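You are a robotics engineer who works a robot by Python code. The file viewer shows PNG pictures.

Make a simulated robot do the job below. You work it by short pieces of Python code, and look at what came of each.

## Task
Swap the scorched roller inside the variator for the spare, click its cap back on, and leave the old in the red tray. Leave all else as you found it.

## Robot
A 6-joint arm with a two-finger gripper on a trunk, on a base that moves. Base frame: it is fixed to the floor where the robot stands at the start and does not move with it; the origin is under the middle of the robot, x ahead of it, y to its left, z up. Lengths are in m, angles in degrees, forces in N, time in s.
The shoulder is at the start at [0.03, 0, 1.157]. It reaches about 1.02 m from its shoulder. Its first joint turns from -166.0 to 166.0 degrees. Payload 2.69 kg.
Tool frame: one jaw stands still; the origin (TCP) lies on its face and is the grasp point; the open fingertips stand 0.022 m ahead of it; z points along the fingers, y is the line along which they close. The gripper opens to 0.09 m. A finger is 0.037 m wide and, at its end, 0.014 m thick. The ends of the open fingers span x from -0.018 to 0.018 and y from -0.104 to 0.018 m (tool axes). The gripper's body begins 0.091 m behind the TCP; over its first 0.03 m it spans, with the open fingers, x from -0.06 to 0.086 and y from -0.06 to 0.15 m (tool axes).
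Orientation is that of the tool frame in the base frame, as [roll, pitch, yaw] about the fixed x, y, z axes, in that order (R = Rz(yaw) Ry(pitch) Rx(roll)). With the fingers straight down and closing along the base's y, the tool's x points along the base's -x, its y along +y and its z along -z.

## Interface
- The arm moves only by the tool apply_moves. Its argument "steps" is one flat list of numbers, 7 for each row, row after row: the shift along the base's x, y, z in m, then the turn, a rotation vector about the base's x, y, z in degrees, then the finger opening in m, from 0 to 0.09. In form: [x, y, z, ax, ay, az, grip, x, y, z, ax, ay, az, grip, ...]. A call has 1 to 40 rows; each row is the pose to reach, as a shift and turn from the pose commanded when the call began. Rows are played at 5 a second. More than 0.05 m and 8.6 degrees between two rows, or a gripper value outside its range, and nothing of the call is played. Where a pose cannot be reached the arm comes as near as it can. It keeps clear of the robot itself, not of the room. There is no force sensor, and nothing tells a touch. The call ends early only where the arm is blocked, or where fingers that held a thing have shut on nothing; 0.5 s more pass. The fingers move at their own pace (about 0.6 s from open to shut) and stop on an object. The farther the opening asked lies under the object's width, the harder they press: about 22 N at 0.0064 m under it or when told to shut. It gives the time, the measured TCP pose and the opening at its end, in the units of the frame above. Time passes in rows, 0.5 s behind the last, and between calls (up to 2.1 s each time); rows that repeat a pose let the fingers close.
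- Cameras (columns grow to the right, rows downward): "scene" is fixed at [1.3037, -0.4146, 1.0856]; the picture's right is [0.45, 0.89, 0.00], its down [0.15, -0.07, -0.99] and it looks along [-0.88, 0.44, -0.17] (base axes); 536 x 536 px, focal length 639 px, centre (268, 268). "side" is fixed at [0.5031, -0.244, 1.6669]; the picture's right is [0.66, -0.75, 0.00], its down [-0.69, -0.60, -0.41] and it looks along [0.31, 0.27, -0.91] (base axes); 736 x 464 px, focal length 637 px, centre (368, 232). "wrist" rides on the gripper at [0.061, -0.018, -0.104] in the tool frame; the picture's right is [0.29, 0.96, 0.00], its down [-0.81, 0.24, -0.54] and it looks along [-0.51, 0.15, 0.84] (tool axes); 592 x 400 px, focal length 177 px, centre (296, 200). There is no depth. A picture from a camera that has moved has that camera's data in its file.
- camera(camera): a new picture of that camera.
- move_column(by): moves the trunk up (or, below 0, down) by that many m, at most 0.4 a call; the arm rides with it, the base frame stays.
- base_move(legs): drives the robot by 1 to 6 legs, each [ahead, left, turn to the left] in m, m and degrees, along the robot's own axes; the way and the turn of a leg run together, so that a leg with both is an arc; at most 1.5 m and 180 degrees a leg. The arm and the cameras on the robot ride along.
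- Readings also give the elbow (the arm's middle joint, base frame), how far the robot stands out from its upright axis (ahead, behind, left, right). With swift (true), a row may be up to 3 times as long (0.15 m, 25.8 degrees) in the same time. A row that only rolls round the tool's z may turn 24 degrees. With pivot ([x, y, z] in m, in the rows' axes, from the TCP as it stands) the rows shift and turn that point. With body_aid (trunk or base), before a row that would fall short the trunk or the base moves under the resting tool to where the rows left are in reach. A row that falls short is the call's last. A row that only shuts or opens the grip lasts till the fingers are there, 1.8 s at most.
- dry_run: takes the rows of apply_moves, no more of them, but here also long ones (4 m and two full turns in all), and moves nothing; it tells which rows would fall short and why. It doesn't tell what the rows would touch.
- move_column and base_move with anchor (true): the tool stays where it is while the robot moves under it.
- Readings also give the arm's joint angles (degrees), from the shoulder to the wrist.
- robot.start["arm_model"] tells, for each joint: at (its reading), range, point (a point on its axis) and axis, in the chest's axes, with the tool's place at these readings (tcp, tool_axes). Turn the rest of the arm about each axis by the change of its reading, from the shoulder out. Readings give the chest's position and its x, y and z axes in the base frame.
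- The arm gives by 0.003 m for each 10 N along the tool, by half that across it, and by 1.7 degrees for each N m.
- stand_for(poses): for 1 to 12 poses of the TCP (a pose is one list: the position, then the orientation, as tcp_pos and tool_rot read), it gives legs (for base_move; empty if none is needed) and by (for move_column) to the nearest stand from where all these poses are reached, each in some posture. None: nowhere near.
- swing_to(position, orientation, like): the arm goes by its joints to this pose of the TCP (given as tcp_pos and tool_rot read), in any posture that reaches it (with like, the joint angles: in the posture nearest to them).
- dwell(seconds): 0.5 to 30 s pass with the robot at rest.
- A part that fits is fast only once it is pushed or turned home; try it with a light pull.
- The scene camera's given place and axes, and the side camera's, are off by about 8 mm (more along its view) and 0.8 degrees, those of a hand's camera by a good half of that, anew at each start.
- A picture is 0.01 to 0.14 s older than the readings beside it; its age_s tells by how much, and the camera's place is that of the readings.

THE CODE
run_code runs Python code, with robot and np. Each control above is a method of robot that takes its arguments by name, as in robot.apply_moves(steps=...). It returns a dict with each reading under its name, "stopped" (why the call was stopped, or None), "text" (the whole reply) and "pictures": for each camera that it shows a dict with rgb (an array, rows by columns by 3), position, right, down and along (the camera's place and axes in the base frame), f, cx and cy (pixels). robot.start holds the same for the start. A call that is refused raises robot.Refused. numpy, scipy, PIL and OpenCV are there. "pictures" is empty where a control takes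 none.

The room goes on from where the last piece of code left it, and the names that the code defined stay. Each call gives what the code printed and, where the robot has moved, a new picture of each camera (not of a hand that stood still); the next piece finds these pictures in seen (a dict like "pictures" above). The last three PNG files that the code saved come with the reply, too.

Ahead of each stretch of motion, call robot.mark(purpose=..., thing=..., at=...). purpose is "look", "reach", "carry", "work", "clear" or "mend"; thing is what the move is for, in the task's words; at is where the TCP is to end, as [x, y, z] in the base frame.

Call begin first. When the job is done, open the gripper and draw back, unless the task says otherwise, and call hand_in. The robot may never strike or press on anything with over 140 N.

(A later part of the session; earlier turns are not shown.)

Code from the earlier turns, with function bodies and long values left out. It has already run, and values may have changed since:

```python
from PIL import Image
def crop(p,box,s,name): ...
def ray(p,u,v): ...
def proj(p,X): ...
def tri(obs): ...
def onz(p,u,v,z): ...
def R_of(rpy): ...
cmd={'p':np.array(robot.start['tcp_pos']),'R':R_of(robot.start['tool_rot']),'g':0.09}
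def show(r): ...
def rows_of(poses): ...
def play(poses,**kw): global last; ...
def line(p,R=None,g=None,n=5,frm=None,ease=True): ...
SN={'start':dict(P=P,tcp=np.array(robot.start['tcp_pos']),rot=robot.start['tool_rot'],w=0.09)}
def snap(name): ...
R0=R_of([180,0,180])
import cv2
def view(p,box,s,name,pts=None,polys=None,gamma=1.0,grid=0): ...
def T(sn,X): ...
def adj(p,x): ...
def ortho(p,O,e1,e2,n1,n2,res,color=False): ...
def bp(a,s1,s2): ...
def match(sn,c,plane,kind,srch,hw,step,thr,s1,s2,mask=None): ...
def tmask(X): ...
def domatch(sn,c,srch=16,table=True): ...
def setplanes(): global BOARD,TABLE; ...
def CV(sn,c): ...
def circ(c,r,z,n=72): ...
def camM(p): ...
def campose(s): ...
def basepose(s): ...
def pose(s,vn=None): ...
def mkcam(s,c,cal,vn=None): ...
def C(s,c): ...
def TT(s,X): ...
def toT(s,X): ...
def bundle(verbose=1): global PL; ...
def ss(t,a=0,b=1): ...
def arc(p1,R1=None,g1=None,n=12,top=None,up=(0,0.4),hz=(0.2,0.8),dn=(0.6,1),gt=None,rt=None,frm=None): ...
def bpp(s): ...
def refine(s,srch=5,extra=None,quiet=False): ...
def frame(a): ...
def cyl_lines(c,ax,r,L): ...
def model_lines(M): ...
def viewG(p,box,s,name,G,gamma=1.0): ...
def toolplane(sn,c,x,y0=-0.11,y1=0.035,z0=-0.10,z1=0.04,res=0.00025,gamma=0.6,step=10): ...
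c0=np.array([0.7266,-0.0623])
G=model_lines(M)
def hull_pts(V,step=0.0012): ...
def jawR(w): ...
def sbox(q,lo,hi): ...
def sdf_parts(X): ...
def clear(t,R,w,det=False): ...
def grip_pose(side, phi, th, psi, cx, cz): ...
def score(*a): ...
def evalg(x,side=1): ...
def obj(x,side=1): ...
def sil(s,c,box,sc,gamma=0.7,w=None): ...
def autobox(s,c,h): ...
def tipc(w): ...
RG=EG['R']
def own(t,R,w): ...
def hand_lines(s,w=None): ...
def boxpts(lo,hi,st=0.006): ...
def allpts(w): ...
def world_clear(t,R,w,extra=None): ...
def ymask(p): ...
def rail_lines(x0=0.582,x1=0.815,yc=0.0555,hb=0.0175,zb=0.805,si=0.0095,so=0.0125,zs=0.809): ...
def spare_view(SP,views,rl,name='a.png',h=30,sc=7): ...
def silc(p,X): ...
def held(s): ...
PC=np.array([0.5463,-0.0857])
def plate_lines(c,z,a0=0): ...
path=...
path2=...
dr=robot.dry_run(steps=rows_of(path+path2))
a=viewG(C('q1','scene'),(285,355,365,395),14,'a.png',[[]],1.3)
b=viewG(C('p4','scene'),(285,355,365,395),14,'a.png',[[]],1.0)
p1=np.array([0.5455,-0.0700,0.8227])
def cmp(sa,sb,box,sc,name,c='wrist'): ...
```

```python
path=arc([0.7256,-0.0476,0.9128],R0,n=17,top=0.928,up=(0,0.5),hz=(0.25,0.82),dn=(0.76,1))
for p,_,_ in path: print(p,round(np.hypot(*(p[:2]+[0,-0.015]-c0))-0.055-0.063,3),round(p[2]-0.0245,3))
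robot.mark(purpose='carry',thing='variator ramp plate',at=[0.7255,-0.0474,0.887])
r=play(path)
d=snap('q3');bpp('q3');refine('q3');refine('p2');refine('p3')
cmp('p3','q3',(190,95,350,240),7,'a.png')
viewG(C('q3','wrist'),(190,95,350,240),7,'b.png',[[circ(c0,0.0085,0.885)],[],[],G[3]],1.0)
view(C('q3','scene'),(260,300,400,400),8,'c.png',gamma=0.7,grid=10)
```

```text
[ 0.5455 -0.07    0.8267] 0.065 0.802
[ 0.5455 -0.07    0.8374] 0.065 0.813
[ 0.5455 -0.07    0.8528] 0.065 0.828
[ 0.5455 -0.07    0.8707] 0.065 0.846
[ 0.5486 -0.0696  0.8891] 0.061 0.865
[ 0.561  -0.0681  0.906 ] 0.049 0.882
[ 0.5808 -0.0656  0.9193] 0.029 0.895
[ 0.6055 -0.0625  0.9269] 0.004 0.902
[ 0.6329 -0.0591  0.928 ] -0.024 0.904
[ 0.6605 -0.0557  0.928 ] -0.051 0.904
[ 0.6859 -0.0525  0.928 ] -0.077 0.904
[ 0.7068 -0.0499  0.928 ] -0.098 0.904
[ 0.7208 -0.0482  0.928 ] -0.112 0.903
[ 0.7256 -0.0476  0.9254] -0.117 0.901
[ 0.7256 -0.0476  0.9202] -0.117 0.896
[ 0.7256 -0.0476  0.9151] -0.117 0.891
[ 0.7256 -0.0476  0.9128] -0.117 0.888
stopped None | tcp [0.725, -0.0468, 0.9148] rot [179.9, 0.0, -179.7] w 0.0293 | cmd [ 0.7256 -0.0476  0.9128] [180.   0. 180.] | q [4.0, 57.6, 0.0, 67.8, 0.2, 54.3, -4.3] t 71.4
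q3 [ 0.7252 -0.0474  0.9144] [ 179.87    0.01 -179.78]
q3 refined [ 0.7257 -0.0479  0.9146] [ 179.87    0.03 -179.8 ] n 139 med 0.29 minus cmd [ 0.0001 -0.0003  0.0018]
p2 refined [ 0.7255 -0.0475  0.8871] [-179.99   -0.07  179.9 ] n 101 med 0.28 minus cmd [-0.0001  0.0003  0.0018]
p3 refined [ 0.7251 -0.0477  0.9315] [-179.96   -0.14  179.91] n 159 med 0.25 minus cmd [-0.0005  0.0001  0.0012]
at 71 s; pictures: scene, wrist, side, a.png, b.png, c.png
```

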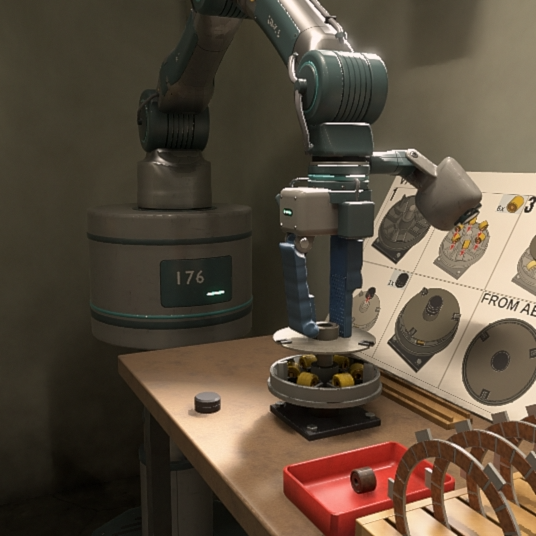

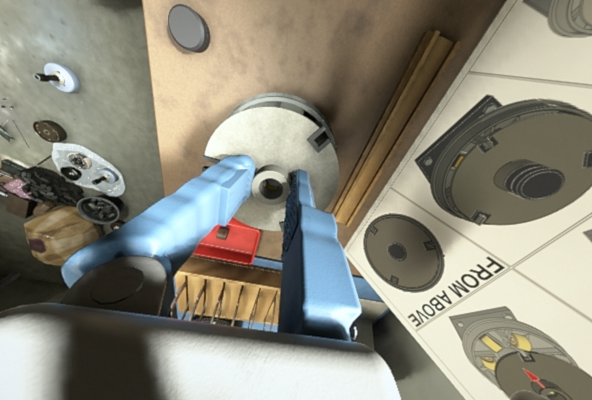

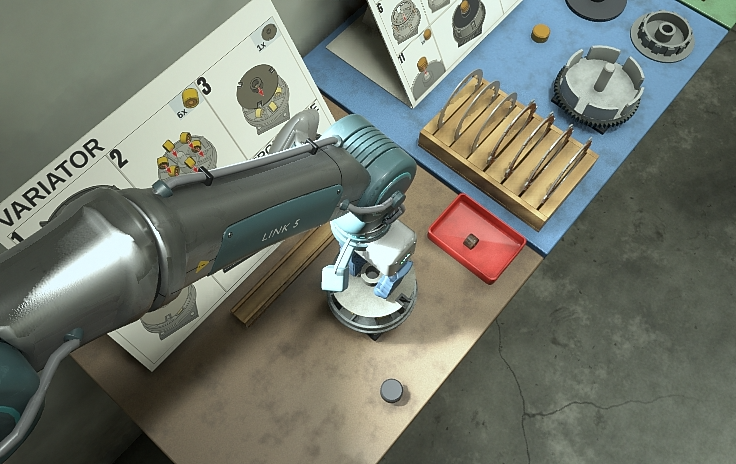

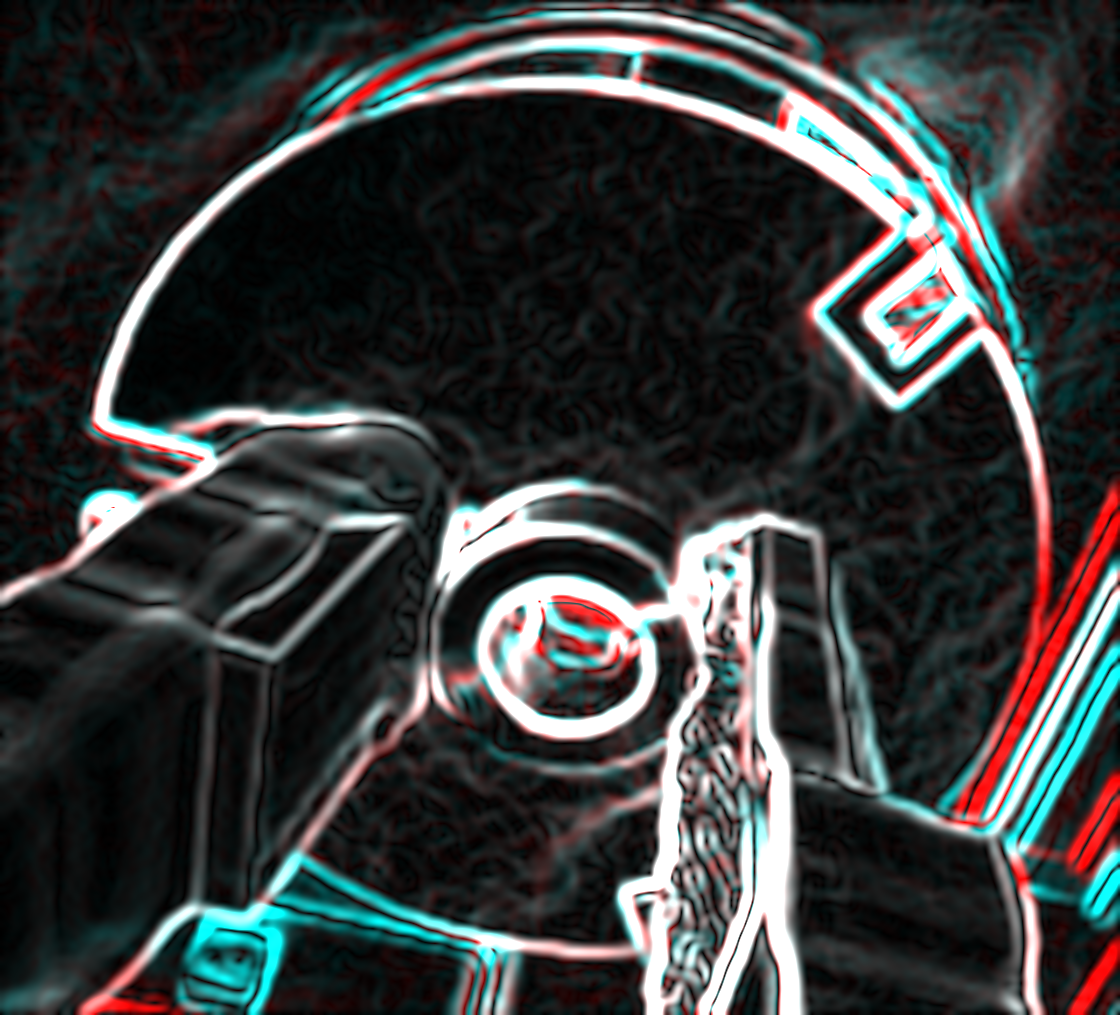

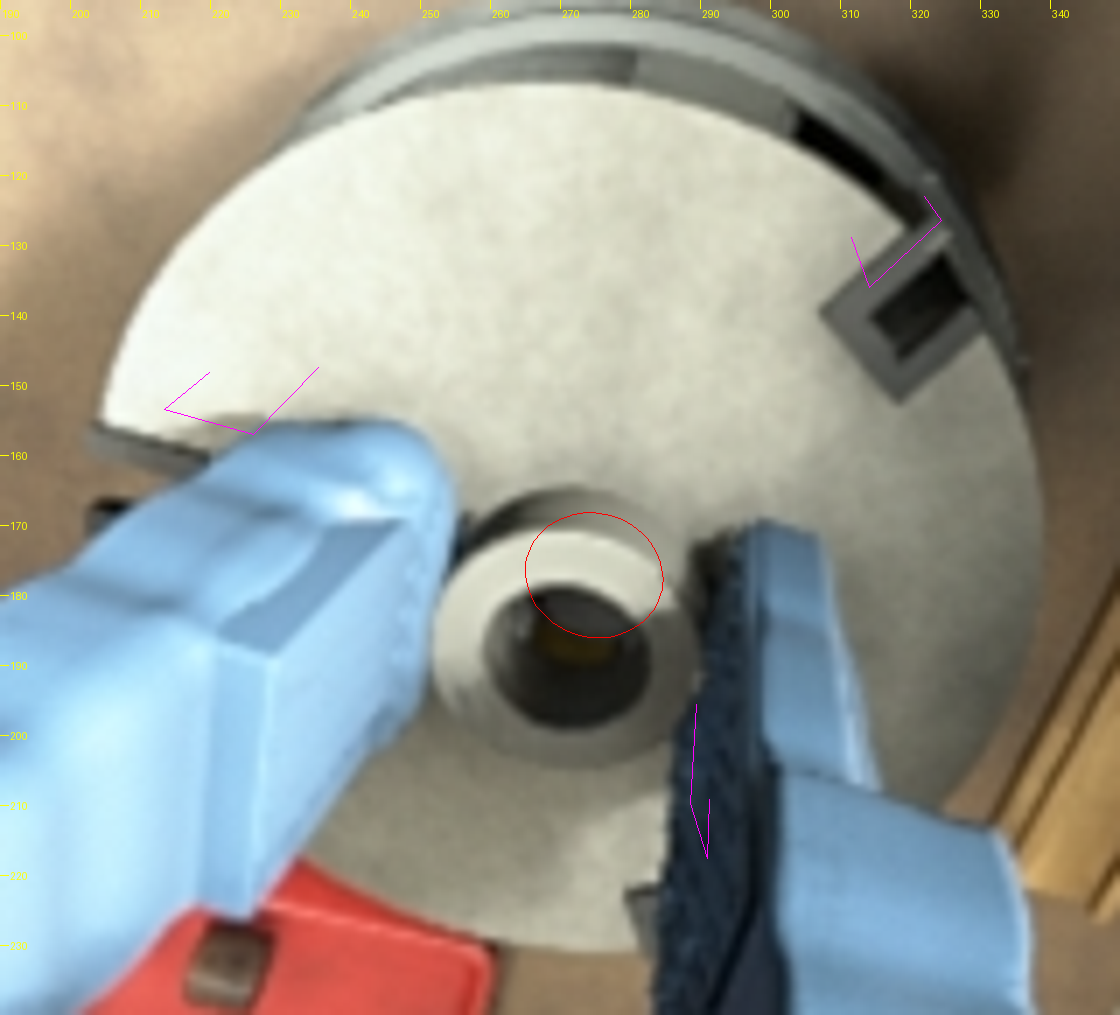

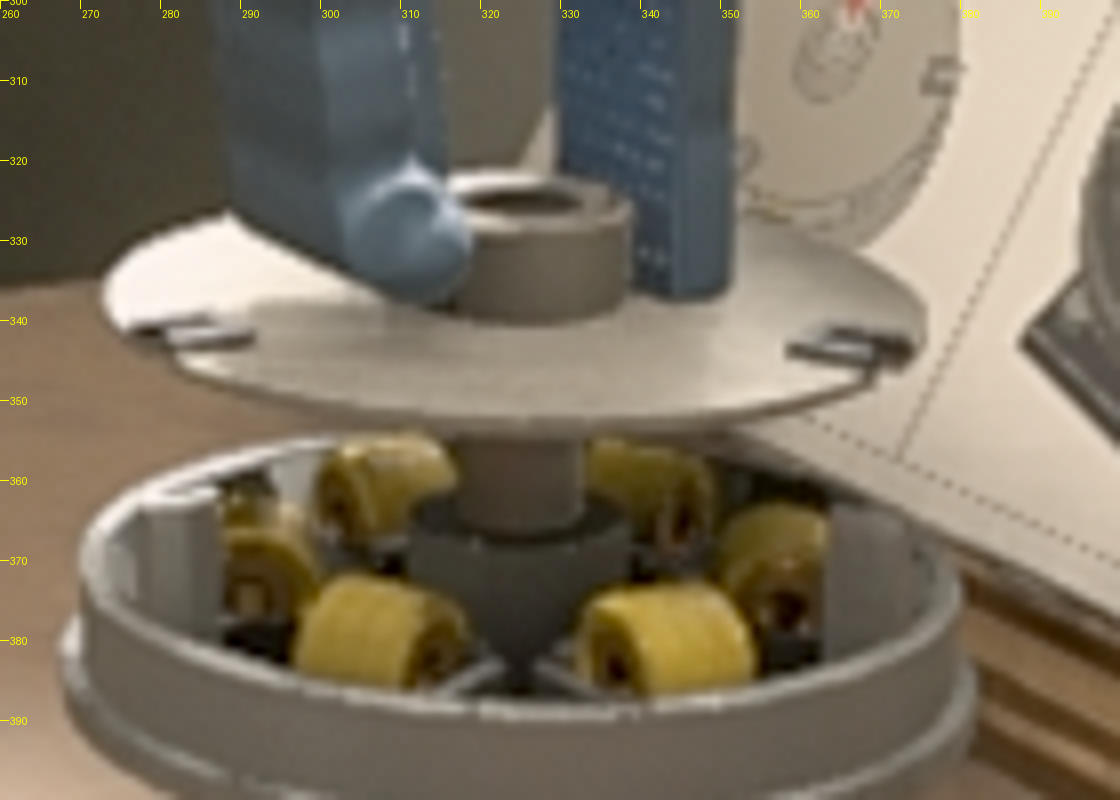

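```python
r=play(arc([0.7255,-0.0471,0.9028],n=5,hz=(0,0.4),dn=(0,1)))
d=snap('q4');refine('q4')
if pose('q4')[0][2]-cmd['p'][2]<0.0035:
    r=play(line([0.7255,-0.0473,0.8846],n=6))
    d=snap('q5');refine('q5');s='q5'
else: s='q4'
cmp('p2',s,(190,95,350,240),7,'a.png')
view(C(s,'wrist'),(190,95,350,240),7,'b.png')
view(C(s,'scene'),(260,300,400,400),8,'c.png',gamma=0.7,grid=10)
```

```text
stopped None | tcp [0.7263, -0.048, 0.9051] rot [179.9, 0.0, -179.7] w 0.0293 | cmd [ 0.7255 -0.0471  0.9028] [180.   0. 180.] | q [4.0, 58.4, 0.0, 67.8, 0.2, 53.5, -4.3] t 72.6
q4 refined [ 0.7256 -0.0478  0.9045] [ 179.79    0.06 -179.8 ] n 127 med 0.35 minus cmd [ 0.0001 -0.0007  0.0017]
stopped None | tcp [0.7232, -0.045, 0.8868] rot [179.9, 0.1, -179.7] w 0.0293 | cmd [ 0.7255 -0.0473  0.8846] [180.   0. 180.] | q [3.9, 59.9, 0.0, 67.8, 0.1, 51.9, -4.2] t 74.0
q5 refined [ 0.7251 -0.0468  0.887 ] [ 179.91    0.13 -179.81] n 102 med 0.35 minus cmd [-0.0004  0.0005  0.0024]
at 74 s; pictures: scene, wrist, side, a.png, b.png, c.png
```

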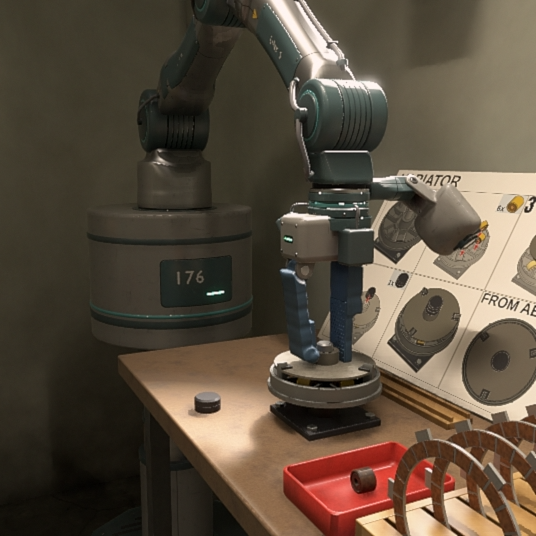

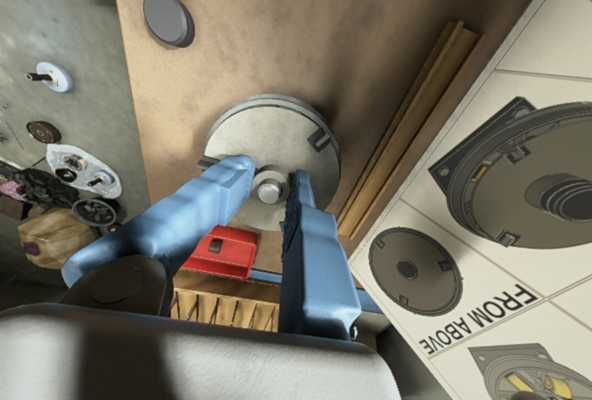

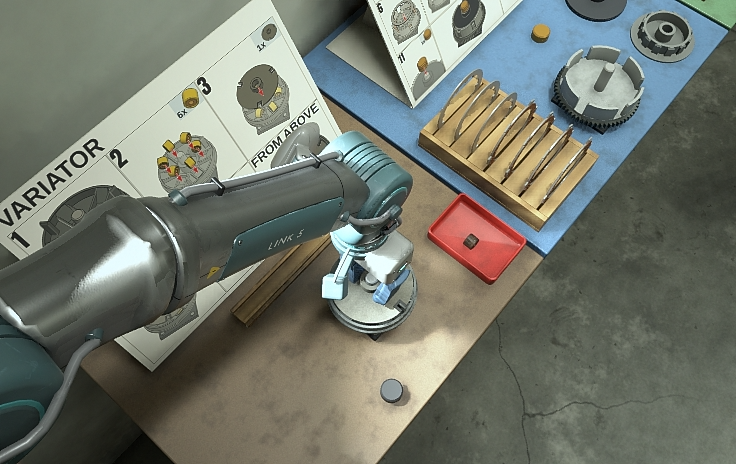

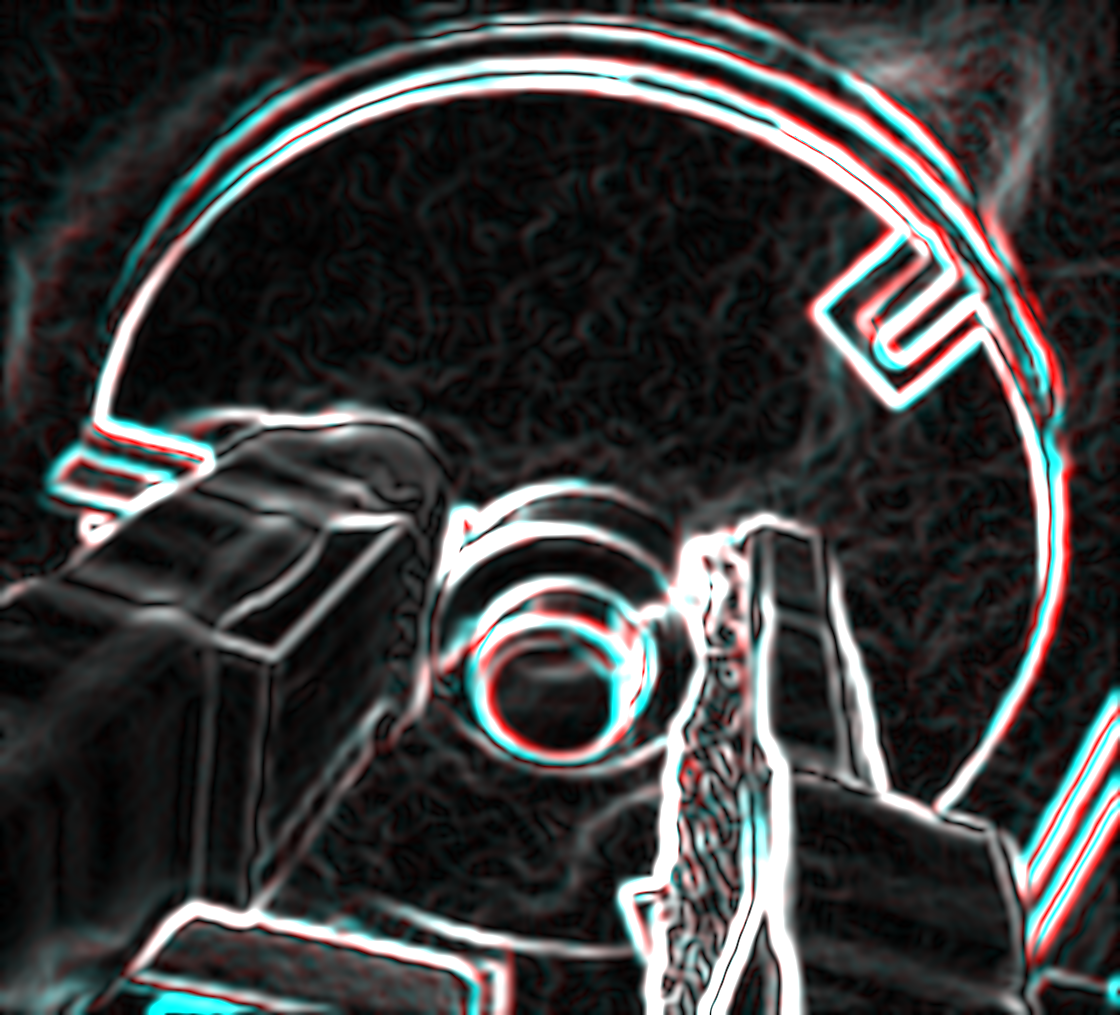

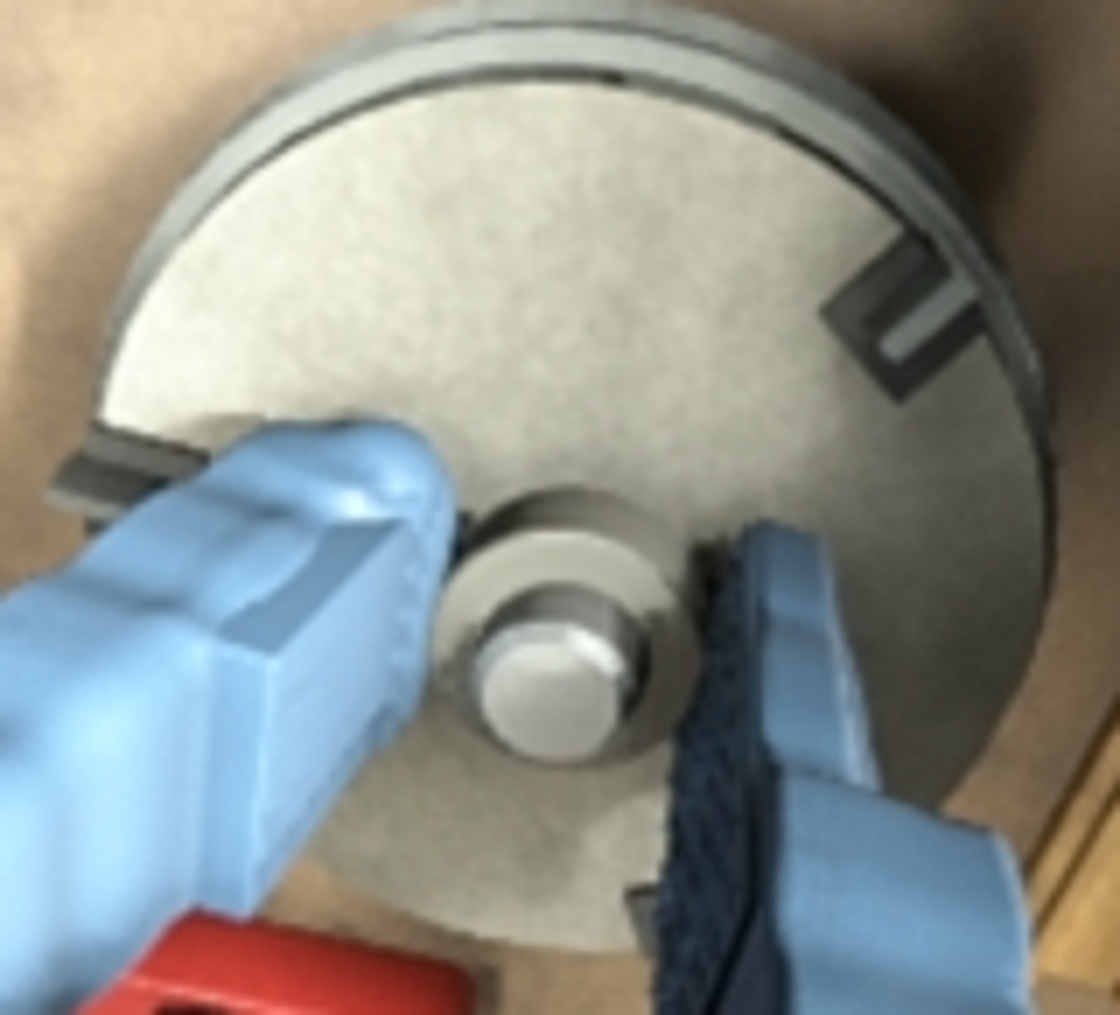

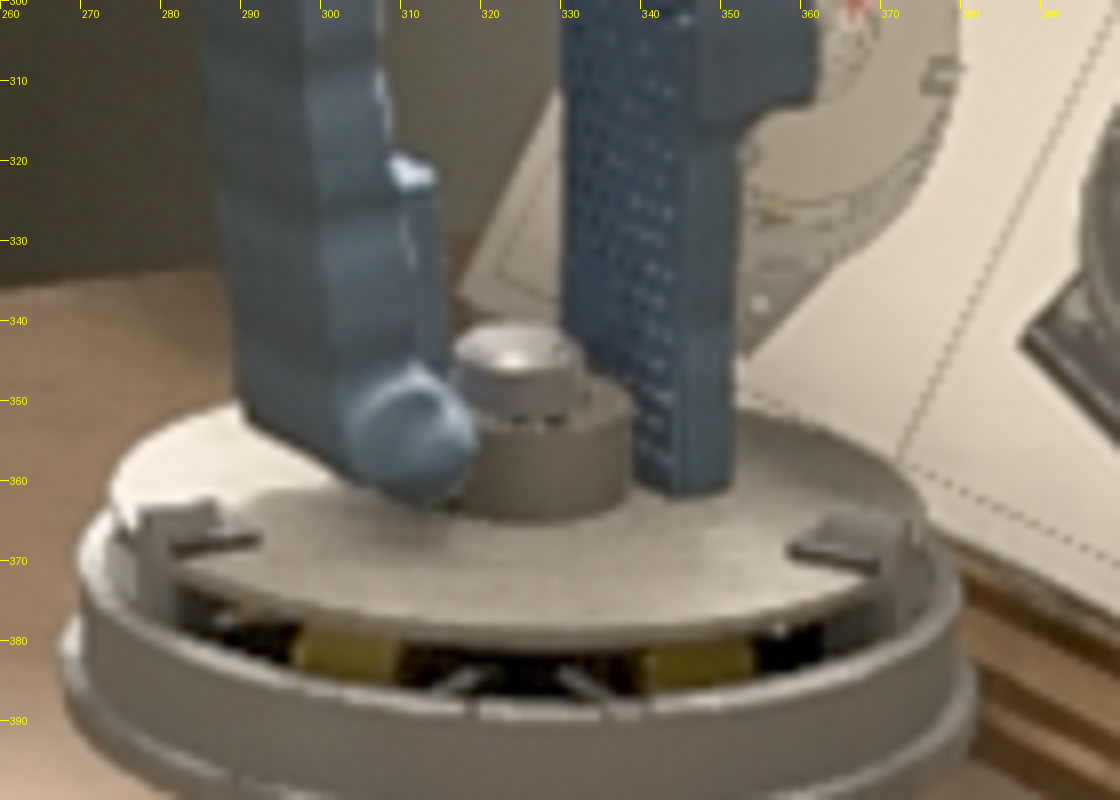

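```python
CC=np.array([0.644,-0.1647])
def cap_lines(c,z): return [circ(c,0.015,z),circ(c,0.015,z+0.0135),circ(c,0.0128,z+0.016)]
p1=cmd['p'].copy()
path=[(p1,R0,0.043),(p1,R0,0.043),(p1+[0,0.002,0.003],R0,0.043),(p1+[0,0.003,0.012],R0,0.043),(p1+[0,0.003,0.028],R0,0.043)]
path2=arc([0.6445,-0.147,0.8225],R0,0.043,n=14,top=0.922,up=(-0.1,0.18),hz=(0.05,0.6),dn=(0.35,1),frm=path[-1])
for p,R,g in path2: print(p,world_clear(p,R,g))
assert min(world_clear(*q)['var'] for q in path2)>10
robot.mark(purpose='clear',thing='variator ramp plate',at=list(path[-1][0]))
r=play(path)
d=snap('k0')
robot.mark(purpose='reach',thing='variator cap',at=[0.644,-0.1495,0.822])
r=play(path2)
d=snap('k1');bpp('k1');refine('k1')
viewG(C('k1','wrist'),(200,130,330,230),8,'a.png',[cap_lines(CC,0.8),[],[],[],hand_lines('k1')],0.7)
a=view(C('k1','scene'),(265,332,385,395),9,'b.png',grid=10,gamma=0.8);b=view(C('c4','scene'),(265,332,385,395),9,'b.png',grid=10,gamma=0.8)
Image.fromarray(np.vstack([np.array(a),np.array(b)])).save('b.png')
```

```text
[ 0.7251 -0.0448  0.9189] {'var': 13.9, 'tray': 131.6, 'board': 87.8, 'table': 97.4}
[ 0.7194 -0.0521  0.9215] {'var': 13.6, 'tray': 137.1, 'board': 95.5, 'table': 100.0}
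[ 0.7081 -0.0663  0.922 ] {'var': 14.0, 'tray': 146.5, 'board': 108.0, 'table': 100.5}
[ 0.6936 -0.0847  0.922 ] {'var': 19.6, 'tray': 159.1, 'board': 124.0, 'table': 100.5}
[ 0.6779 -0.1046  0.922 ] {'var': 41.1, 'tray': 172.9, 'board': 141.2, 'table': 100.5}
[ 0.6632 -0.1233  0.918 ] {'var': 42.6, 'tray': 184.6, 'board': 155.4, 'table': 96.5}
[ 0.6516 -0.138   0.9085] {'var': 43.8, 'tray': 192.1, 'board': 163.4, 'table': 87.0}
[ 0.6451 -0.1462  0.8952] {'var': 44.6, 'tray': 194.2, 'board': 163.8, 'table': 73.7}
[ 0.6445 -0.147   0.8796] {'var': 41.8, 'tray': 190.7, 'board': 156.7, 'table': 58.1}
[ 0.6445 -0.147   0.8633] {'var': 39.3, 'tray': 187.5, 'board': 148.5, 'table': 41.8}
[ 0.6445 -0.147   0.8478] {'var': 39.2, 'tray': 181.3, 'board': 140.8, 'table': 26.3}
[ 0.6445 -0.147   0.8348] {'var': 33.6, 'tray': 173.4, 'board': 134.3, 'table': 13.3}
[ 0.6445 -0.147   0.8258] {'var': 32.3, 'tray': 168.4, 'board': 129.8, 'table': 4.3}
[ 0.6445 -0.147   0.8225] {'var': 31.3, 'tray': 166.6, 'board': 128.1, 'table': 1.0}
stopped None | tcp [0.7245, -0.0435, 0.9164] rot [179.9, 0.1, -179.7] w 0.0434 | cmd [ 0.7255 -0.0443  0.9126] [180.   0. 180.] | q [3.7, 57.4, 0.0, 68.1, 0.1, 54.1, -3.9] t 75.6
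stopped None | tcp [0.644, -0.1468, 0.8235] rot [179.9, 0.0, -179.7] w 0.0434 | cmd [ 0.6445 -0.147   0.8225] [180.   0. 180.] | q [13.5, 58.3, 0.0, 84.0, 0.3, 37.4, -13.9] t 78.9
k1 [ 0.6435 -0.1464  0.8233] [ 179.88    0.03 -179.73]
k1 refined [ 0.6434 -0.1467  0.8235] [ 179.88    0.11 -179.82] n 76 med 0.48 minus cmd [-0.0011  0.0003  0.001 ]
at 79 s; pictures: scene, wrist, side, a.png, b.png
```

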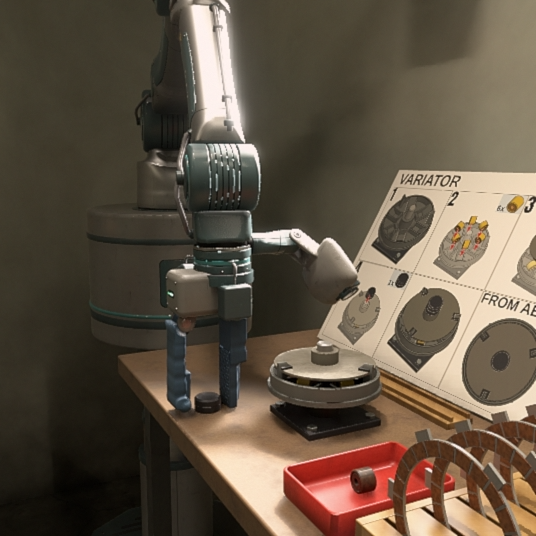

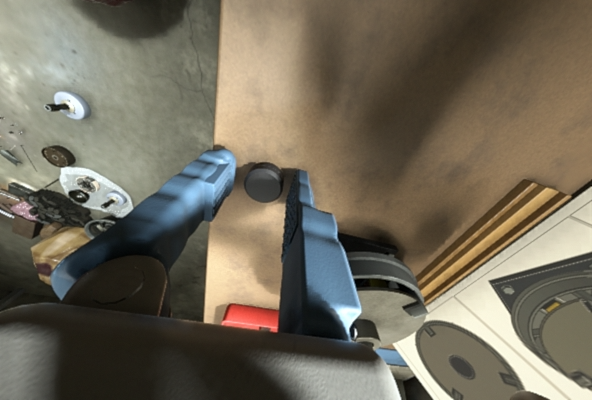

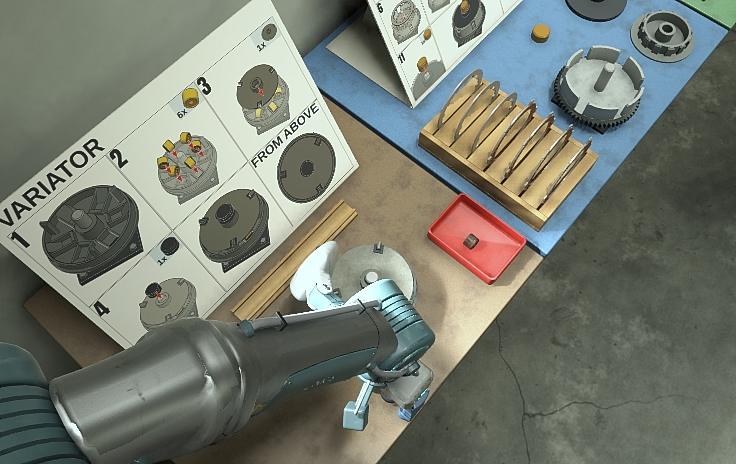

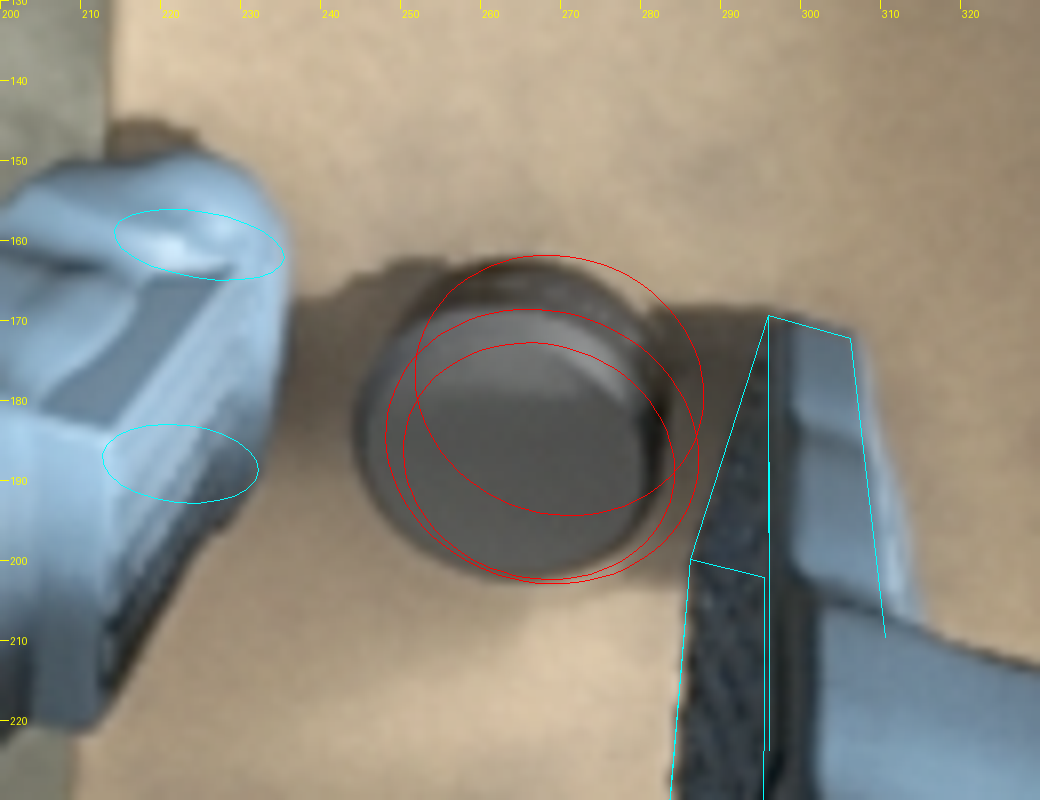

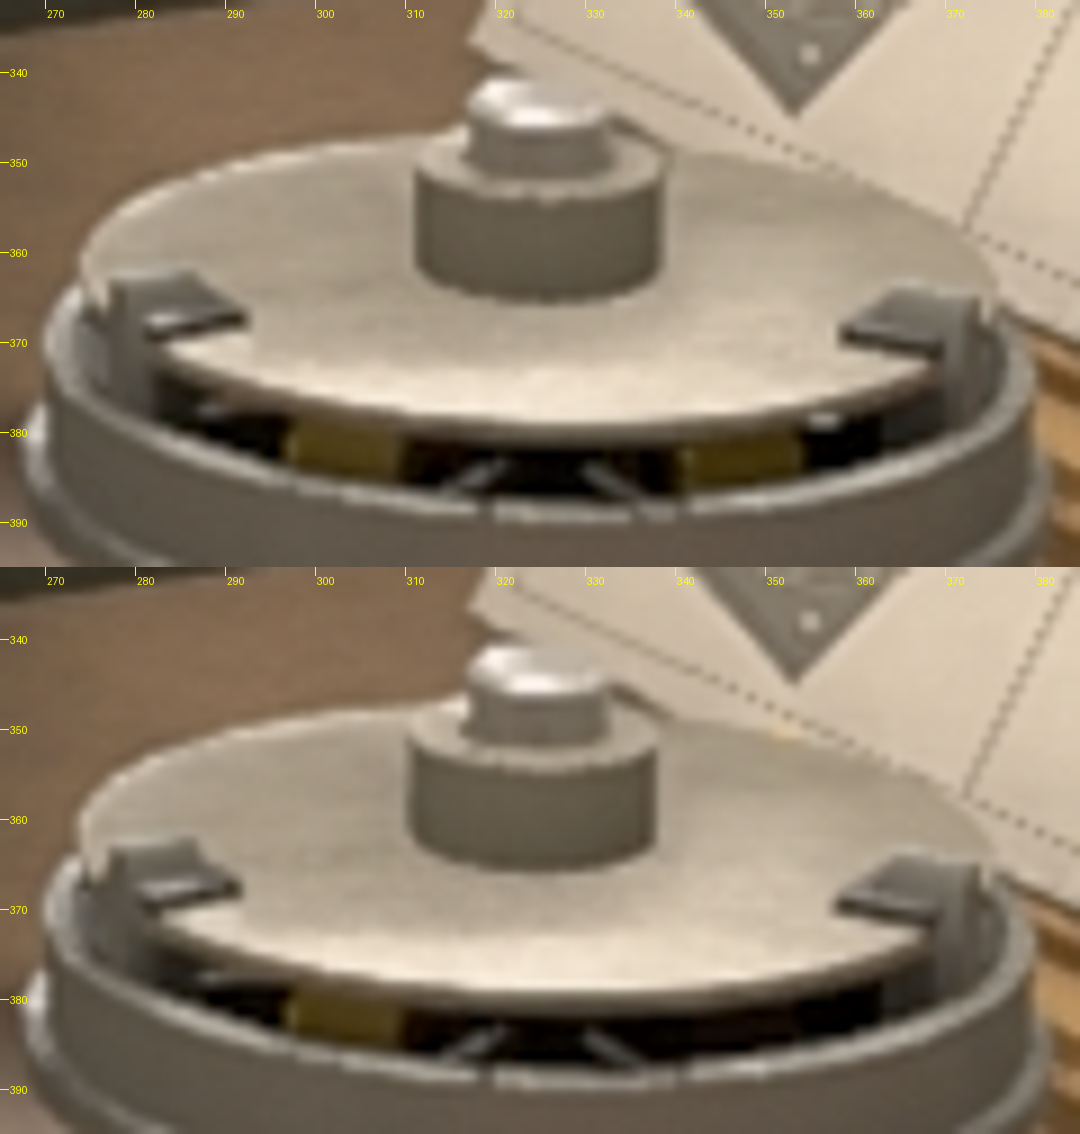

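```python
p1=np.array([0.6453,-0.1523,0.8200])
r=play([(p1+[0,0.002,0.001],R0,0.039),(p1,R0,0.035),(p1,R0,0.035),(p1,R0,0.02)])
d=snap('k2');bpp('k2');refine('k2')
cmp('c3','k2',(220,135,320,225),10,'a.png')
view(C('k2','scene'),(160,350,260,430),10,'b.png',gamma=0.7,grid=10)
```

```text
stopped None | tcp [0.6439, -0.1537, 0.8227] rot [179.7, 0.0, -179.8] w 0.0288 | cmd [ 0.6453 -0.1523  0.82  ] [180.   0. 180.] | q [14.1, 58.8, 0.0, 83.2, 0.5, 37.9, -14.7] t 80.3
k2 [ 0.6444 -0.1532  0.8223] [ 179.72   -0.05 -179.75]
k2 refined [ 0.6443 -0.1521  0.8218] [ 179.7     0.07 -179.89] n 67 med 0.44 minus cmd [-0.001   0.0002  0.0018]
at 80 s; pictures: scene, wrist, side, a.png, b.png
```

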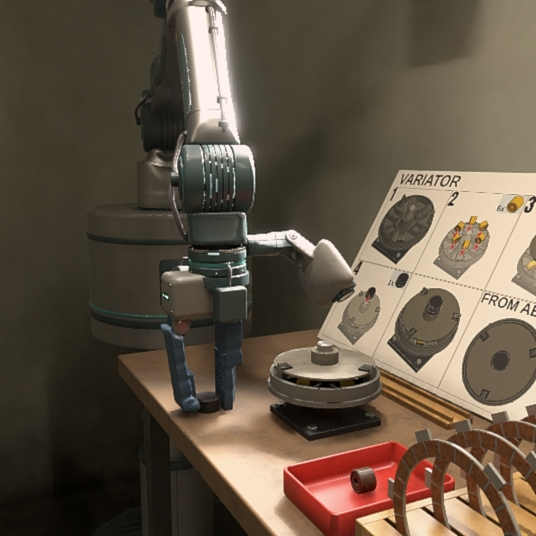

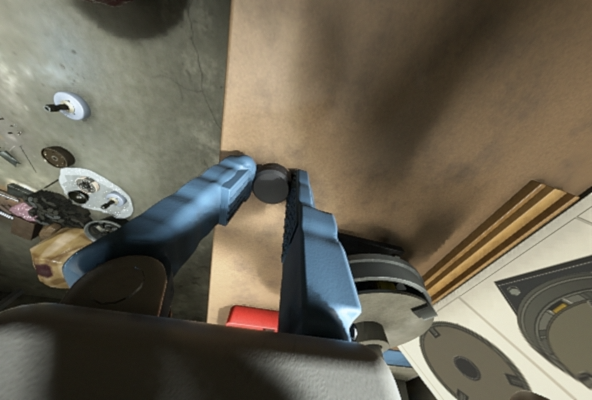

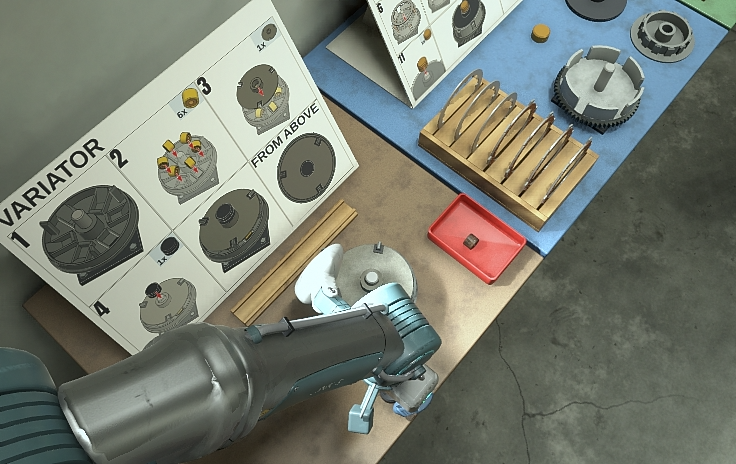

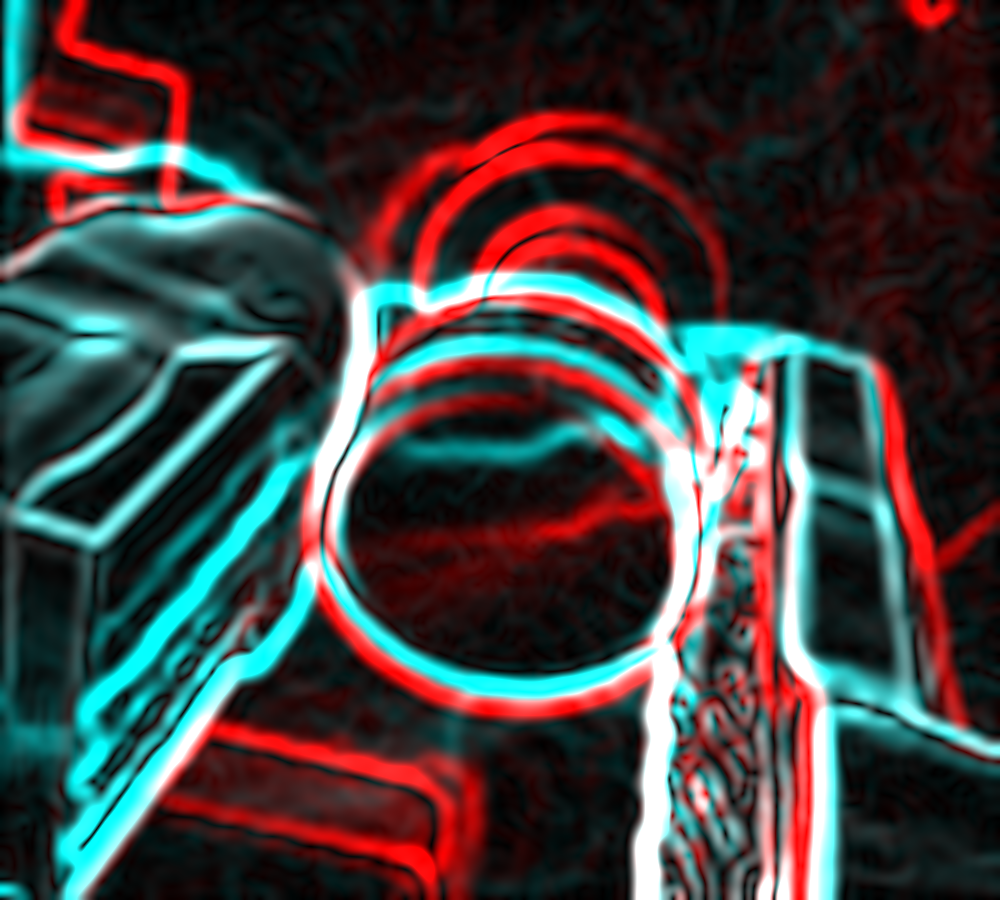

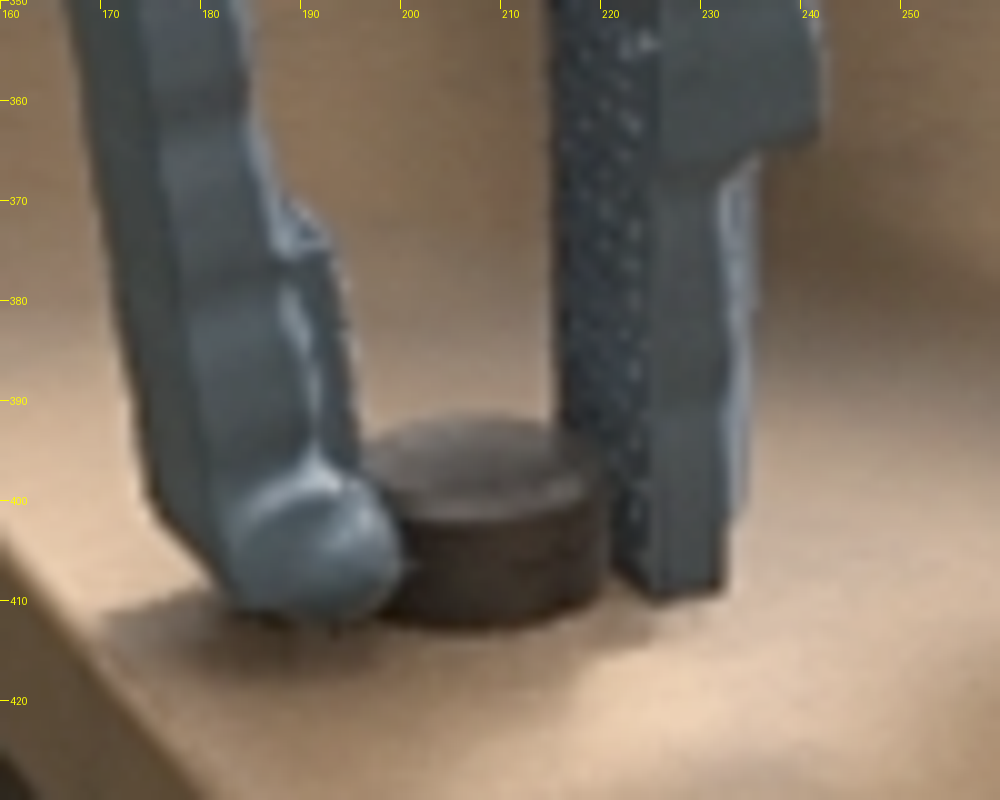

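```python
path=arc([0.7268,-0.0472,0.9100],R0,n=14,top=0.924,up=(0,0.52),hz=(0.28,0.82),dn=(0.74,1))
capp=np.vstack([circ([0,-0.015],0.015,0.022)])
for p,R,g in path: print(p,world_clear(p,R,0.0288,capp))
assert min(world_clear(p,R,0.0288,capp)['var'] for p,R,g in path[:-2])>8
robot.mark(purpose='carry',thing='variator cap',at=[0.7268,-0.0473,0.900])
r=play(path)
d=snap('k3');bpp('k3');refine('k3');refine('c2')
viewG(C('k3','wrist'),(220,125,330,225),9,'a.png',[cap_lines(c0+[0,-0.0002],pose('k3')[0][2]-0.0218),[circ(c0+[0,-0.0002],0.015,0.878)]],0.8)
viewG(C('k3','scene'),(290,305,365,372),14,'b.png',[cap_lines(c0+[0,-0.0002],pose('k3')[0][2]-0.0218)[:1]],0.7)
viewG(C('c2','wrist'),(220,125,330,225),9,'c.png',[cap_lines(c0+[0,-0.0002],0.878)],0.8)
```

```text
[ 0.6453 -0.1523  0.8253] {'var': 35.3, 'tray': 167.5, 'board': 134.2, 'table': 3.3}
[ 0.6453 -0.1523  0.8392] {'var': 38.2, 'tray': 175.4, 'board': 141.1, 'table': 17.2}
[ 0.6453 -0.1523  0.8584] {'var': 42.8, 'tray': 185.5, 'board': 150.7, 'table': 36.4}
[ 0.6453 -0.1523  0.8797] {'var': 45.3, 'tray': 189.4, 'board': 161.3, 'table': 57.7}
[ 0.6498 -0.1465  0.8998] {'var': 44.2, 'tray': 190.8, 'board': 166.3, 'table': 77.8}
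[ 0.6604 -0.1328  0.9155] {'var': 43.7, 'tray': 186.2, 'board': 162.4, 'table': 93.5}
[ 0.6749 -0.1142  0.9236] {'var': 46.6, 'tray': 176.4, 'board': 150.3, 'table': 101.6}
[ 0.6909 -0.0935  0.924 ] {'var': 26.9, 'tray': 162.3, 'board': 132.6, 'table': 102.0}
[ 0.7062 -0.0737  0.924 ] {'var': 16.0, 'tray': 149.1, 'board': 115.4, 'table': 102.0}
[ 0.7187 -0.0577  0.924 ] {'var': 15.5, 'tray': 138.7, 'board': 101.6, 'table': 102.0}
[ 0.7259 -0.0484  0.9229] {'var': 15.2, 'tray': 132.1, 'board': 93.0, 'table': 100.9}
[ 0.7268 -0.0472  0.918 ] {'var': 11.3, 'tray': 128.6, 'board': 89.5, 'table': 96.0}
[ 0.7268 -0.0472  0.9126] {'var': 7.2, 'tray': 125.6, 'board': 86.8, 'table': 90.6}
[ 0.7268 -0.0472  0.91  ] {'var': 6.2, 'tray': 124.3, 'board': 85.5, 'table': 88.0}
stopped None | tcp [0.7258, -0.0467, 0.9122] rot [-179.9, -0.1, -179.8] w 0.0288 | cmd [ 0.7268 -0.0472  0.91  ] [180.   0. 180.] | q [3.9, 58.0, 0.0, 67.5, -0.1, 54.4, -4.0] t 83.3
k3 [ 0.726  -0.0471  0.912 ] [-179.87   -0.13 -179.77]
k3 refined [ 0.7259 -0.0476  0.912 ] [-179.86   -0.12 -179.83] n 156 med 0.34 minus cmd [-0.0009 -0.0004  0.002 ]
c2 refined [ 0.7263 -0.0473  0.8977] [-179.97    0.07  179.89] n 130 med 0.26 minus cmd [0.0005 0.0009 0.0025]
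at 83 s; pictures: scene, wrist, side, a.png, b.png, c.png
```

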